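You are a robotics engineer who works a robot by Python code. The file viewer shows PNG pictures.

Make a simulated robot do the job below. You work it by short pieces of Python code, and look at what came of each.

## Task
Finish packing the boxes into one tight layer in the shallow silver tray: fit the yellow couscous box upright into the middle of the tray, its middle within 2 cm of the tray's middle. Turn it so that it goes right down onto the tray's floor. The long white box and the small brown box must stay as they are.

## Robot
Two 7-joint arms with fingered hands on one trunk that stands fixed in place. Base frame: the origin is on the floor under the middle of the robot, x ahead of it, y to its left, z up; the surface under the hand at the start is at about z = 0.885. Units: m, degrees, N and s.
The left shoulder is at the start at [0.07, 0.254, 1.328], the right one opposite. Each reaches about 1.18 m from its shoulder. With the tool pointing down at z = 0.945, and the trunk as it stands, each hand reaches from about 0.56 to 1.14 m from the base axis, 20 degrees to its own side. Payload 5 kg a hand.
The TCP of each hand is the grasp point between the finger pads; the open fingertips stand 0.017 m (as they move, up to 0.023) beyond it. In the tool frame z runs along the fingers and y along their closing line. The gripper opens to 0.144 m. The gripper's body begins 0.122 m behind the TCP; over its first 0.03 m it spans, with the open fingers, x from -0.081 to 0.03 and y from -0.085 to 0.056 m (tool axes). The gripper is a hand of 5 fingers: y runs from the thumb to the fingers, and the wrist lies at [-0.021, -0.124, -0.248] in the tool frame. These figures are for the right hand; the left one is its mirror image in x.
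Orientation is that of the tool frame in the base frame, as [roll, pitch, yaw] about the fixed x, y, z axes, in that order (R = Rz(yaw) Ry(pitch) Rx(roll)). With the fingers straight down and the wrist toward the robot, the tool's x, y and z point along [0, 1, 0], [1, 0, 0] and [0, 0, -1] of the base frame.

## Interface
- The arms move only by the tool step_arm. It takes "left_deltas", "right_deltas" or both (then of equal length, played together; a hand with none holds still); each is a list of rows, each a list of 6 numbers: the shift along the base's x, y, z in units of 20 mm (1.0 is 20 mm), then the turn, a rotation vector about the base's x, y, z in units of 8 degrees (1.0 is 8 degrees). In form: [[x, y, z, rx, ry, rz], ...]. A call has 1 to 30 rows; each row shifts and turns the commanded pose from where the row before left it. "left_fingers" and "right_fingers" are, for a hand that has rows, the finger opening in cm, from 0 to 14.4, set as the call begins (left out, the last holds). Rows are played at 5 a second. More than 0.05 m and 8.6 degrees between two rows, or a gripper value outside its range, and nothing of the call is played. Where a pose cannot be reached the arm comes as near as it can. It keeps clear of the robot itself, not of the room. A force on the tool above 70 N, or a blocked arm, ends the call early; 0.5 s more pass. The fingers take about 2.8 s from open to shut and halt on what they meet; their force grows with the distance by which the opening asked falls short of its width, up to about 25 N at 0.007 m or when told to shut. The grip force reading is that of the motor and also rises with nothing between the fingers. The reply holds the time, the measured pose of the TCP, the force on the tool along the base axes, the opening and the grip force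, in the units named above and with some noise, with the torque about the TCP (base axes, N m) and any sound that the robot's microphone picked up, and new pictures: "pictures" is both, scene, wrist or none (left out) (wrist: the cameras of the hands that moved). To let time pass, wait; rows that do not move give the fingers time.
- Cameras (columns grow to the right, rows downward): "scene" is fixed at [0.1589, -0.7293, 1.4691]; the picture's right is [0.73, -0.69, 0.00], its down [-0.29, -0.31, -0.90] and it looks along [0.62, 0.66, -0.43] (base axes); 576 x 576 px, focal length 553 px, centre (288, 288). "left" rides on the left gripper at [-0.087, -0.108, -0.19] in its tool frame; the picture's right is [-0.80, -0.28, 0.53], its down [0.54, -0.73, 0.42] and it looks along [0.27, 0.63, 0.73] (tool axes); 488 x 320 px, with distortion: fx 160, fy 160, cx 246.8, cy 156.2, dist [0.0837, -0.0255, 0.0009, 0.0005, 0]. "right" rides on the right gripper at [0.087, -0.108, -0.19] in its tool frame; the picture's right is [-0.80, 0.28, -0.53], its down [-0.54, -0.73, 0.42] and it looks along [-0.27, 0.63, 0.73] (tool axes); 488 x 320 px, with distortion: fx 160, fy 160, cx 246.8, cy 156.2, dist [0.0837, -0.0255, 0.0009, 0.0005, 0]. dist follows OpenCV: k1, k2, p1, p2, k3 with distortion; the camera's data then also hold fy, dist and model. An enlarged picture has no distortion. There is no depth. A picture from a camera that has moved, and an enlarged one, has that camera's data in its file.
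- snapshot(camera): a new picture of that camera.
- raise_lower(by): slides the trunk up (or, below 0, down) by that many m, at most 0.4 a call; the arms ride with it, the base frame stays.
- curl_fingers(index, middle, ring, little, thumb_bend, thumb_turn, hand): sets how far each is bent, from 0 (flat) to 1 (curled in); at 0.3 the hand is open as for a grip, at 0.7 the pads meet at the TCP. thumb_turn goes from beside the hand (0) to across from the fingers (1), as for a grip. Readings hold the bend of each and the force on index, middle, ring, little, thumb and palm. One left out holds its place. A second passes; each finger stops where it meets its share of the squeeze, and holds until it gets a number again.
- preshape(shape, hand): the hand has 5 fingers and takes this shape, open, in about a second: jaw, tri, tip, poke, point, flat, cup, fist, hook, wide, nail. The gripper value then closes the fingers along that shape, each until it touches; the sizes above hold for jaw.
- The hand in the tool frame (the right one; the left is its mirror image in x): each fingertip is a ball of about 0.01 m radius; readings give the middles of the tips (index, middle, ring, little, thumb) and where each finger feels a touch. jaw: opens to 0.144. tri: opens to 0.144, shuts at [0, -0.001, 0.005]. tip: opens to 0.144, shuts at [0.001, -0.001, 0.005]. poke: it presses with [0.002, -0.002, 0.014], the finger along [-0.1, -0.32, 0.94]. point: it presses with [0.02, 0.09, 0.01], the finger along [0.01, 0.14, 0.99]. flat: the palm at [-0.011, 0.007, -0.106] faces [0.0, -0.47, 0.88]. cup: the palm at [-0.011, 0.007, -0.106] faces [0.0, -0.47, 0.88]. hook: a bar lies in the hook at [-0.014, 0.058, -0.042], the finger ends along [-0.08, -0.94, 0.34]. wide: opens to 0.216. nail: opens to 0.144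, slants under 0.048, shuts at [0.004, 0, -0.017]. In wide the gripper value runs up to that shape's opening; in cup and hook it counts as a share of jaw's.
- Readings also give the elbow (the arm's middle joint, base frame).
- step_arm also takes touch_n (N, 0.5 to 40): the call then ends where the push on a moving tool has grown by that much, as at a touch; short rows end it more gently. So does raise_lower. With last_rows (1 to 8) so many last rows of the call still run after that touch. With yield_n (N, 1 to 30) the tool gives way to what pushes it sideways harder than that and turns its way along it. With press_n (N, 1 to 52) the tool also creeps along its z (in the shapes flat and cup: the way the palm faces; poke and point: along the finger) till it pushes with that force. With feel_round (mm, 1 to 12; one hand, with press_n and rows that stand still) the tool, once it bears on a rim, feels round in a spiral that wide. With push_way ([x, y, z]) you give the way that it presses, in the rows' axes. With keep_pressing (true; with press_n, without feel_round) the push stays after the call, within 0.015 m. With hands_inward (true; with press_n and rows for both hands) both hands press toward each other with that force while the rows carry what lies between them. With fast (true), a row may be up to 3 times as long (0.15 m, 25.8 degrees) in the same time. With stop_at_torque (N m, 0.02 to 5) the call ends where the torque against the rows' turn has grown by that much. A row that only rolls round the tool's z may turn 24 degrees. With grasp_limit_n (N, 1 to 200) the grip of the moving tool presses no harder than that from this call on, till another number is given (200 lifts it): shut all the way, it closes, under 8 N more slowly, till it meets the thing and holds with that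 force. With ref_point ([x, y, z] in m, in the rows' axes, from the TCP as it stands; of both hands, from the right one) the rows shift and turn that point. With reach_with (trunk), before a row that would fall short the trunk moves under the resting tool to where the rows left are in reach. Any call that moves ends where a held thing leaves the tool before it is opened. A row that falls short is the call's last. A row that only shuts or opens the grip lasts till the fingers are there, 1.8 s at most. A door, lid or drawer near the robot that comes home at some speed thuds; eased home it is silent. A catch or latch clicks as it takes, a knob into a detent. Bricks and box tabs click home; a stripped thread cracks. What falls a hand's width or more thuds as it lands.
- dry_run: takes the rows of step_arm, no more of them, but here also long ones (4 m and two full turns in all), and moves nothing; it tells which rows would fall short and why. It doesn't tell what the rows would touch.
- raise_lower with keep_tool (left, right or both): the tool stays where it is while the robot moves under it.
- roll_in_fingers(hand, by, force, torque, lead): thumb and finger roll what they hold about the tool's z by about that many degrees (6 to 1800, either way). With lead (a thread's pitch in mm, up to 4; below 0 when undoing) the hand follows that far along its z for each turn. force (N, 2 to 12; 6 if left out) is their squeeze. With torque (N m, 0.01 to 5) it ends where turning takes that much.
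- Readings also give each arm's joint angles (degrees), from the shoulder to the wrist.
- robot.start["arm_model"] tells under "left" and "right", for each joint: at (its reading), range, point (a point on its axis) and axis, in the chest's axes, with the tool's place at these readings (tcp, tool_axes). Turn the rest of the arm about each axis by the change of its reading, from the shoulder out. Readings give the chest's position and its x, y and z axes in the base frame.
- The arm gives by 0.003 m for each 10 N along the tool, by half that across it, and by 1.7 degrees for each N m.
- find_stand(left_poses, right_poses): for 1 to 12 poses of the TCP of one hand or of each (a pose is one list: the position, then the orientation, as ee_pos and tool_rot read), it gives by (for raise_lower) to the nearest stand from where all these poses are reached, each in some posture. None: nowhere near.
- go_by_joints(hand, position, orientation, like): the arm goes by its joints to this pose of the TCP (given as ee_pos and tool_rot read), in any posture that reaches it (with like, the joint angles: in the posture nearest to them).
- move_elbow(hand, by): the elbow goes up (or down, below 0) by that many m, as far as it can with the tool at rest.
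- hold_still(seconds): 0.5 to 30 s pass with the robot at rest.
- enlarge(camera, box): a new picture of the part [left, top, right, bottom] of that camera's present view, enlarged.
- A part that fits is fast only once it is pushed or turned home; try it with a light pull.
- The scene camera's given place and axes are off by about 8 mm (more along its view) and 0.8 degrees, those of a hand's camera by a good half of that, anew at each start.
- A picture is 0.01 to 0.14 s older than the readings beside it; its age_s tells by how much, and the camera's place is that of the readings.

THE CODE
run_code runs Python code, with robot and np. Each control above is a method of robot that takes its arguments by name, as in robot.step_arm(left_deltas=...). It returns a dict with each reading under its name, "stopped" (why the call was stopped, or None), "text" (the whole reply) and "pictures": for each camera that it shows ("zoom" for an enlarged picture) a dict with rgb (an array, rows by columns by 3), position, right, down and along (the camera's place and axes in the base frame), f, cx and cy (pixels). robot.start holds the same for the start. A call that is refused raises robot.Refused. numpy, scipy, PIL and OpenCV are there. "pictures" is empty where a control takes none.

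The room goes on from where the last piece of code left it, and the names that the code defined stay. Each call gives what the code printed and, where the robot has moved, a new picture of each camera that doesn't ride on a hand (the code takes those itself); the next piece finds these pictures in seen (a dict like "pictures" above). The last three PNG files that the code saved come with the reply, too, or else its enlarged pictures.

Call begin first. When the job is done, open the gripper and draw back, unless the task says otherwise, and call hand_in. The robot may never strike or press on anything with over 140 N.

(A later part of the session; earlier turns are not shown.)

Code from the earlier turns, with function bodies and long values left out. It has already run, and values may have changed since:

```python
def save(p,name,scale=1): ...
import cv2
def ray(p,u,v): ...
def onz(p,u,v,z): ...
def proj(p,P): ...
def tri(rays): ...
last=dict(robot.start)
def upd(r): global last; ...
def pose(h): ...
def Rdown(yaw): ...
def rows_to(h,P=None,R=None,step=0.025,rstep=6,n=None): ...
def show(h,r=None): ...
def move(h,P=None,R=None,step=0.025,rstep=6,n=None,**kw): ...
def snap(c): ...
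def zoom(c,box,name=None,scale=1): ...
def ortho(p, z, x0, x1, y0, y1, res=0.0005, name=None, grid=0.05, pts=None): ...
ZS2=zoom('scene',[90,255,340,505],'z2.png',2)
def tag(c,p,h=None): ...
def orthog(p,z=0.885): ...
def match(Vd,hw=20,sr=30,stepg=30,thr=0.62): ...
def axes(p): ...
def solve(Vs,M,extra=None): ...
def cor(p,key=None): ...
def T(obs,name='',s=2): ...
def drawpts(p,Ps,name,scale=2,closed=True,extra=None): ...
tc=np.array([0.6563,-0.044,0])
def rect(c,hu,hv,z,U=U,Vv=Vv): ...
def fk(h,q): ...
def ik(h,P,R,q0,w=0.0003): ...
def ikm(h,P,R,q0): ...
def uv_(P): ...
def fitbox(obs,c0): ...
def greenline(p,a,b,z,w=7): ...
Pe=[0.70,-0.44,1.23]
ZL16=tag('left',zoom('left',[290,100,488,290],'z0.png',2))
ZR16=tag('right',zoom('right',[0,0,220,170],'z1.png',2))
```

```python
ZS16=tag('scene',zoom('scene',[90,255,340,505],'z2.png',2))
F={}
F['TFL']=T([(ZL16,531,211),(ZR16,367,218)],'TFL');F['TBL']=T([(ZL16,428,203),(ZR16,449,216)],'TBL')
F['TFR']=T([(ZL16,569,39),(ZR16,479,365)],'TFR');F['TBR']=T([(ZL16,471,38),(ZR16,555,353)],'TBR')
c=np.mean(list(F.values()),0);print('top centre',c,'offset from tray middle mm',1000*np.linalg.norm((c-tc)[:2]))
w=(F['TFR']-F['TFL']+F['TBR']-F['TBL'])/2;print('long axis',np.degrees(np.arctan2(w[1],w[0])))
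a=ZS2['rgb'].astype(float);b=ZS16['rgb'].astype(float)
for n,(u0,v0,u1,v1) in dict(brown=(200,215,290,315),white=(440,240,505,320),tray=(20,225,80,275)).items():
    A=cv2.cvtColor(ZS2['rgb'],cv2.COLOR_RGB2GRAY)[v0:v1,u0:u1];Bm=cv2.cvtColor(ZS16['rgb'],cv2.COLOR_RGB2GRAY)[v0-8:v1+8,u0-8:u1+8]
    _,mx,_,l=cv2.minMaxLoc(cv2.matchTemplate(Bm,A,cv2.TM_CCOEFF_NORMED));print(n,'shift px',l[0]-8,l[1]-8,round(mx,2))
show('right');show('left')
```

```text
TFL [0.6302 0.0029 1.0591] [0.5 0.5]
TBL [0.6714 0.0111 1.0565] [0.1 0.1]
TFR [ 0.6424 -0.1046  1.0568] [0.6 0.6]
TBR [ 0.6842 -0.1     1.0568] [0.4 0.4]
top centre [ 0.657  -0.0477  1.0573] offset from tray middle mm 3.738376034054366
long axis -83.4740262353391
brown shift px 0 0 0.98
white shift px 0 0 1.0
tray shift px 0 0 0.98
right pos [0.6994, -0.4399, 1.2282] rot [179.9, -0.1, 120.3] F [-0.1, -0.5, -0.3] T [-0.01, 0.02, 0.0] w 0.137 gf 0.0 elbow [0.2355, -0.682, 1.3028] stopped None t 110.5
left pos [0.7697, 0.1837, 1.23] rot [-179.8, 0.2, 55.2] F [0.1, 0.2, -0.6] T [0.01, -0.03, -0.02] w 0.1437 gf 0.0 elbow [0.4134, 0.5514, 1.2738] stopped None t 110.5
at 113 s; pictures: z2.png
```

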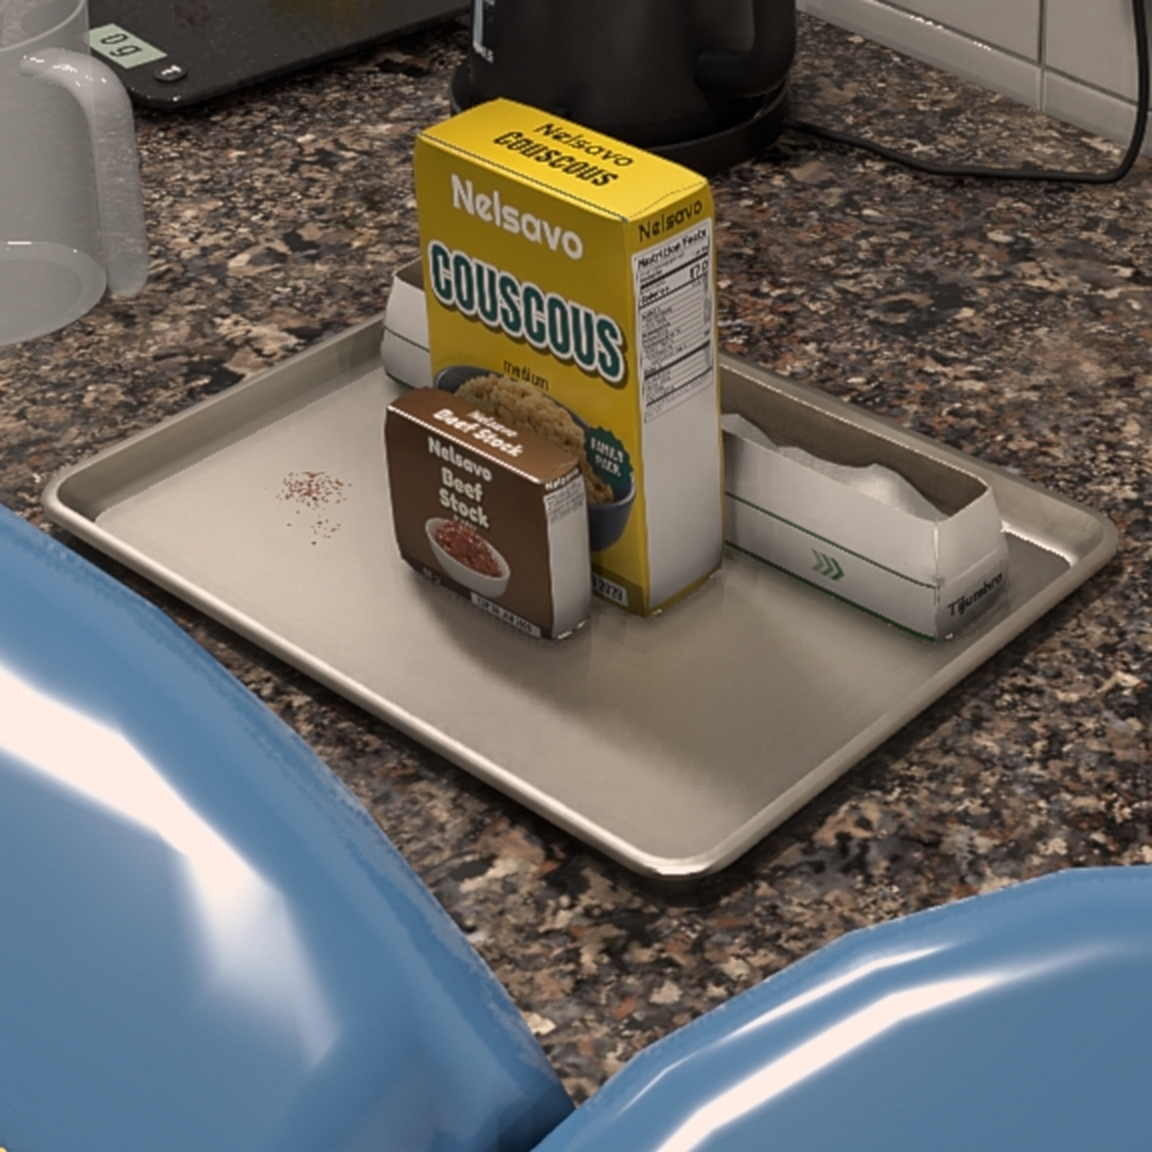

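Request:
hand_in()

```text
Handed in.
```

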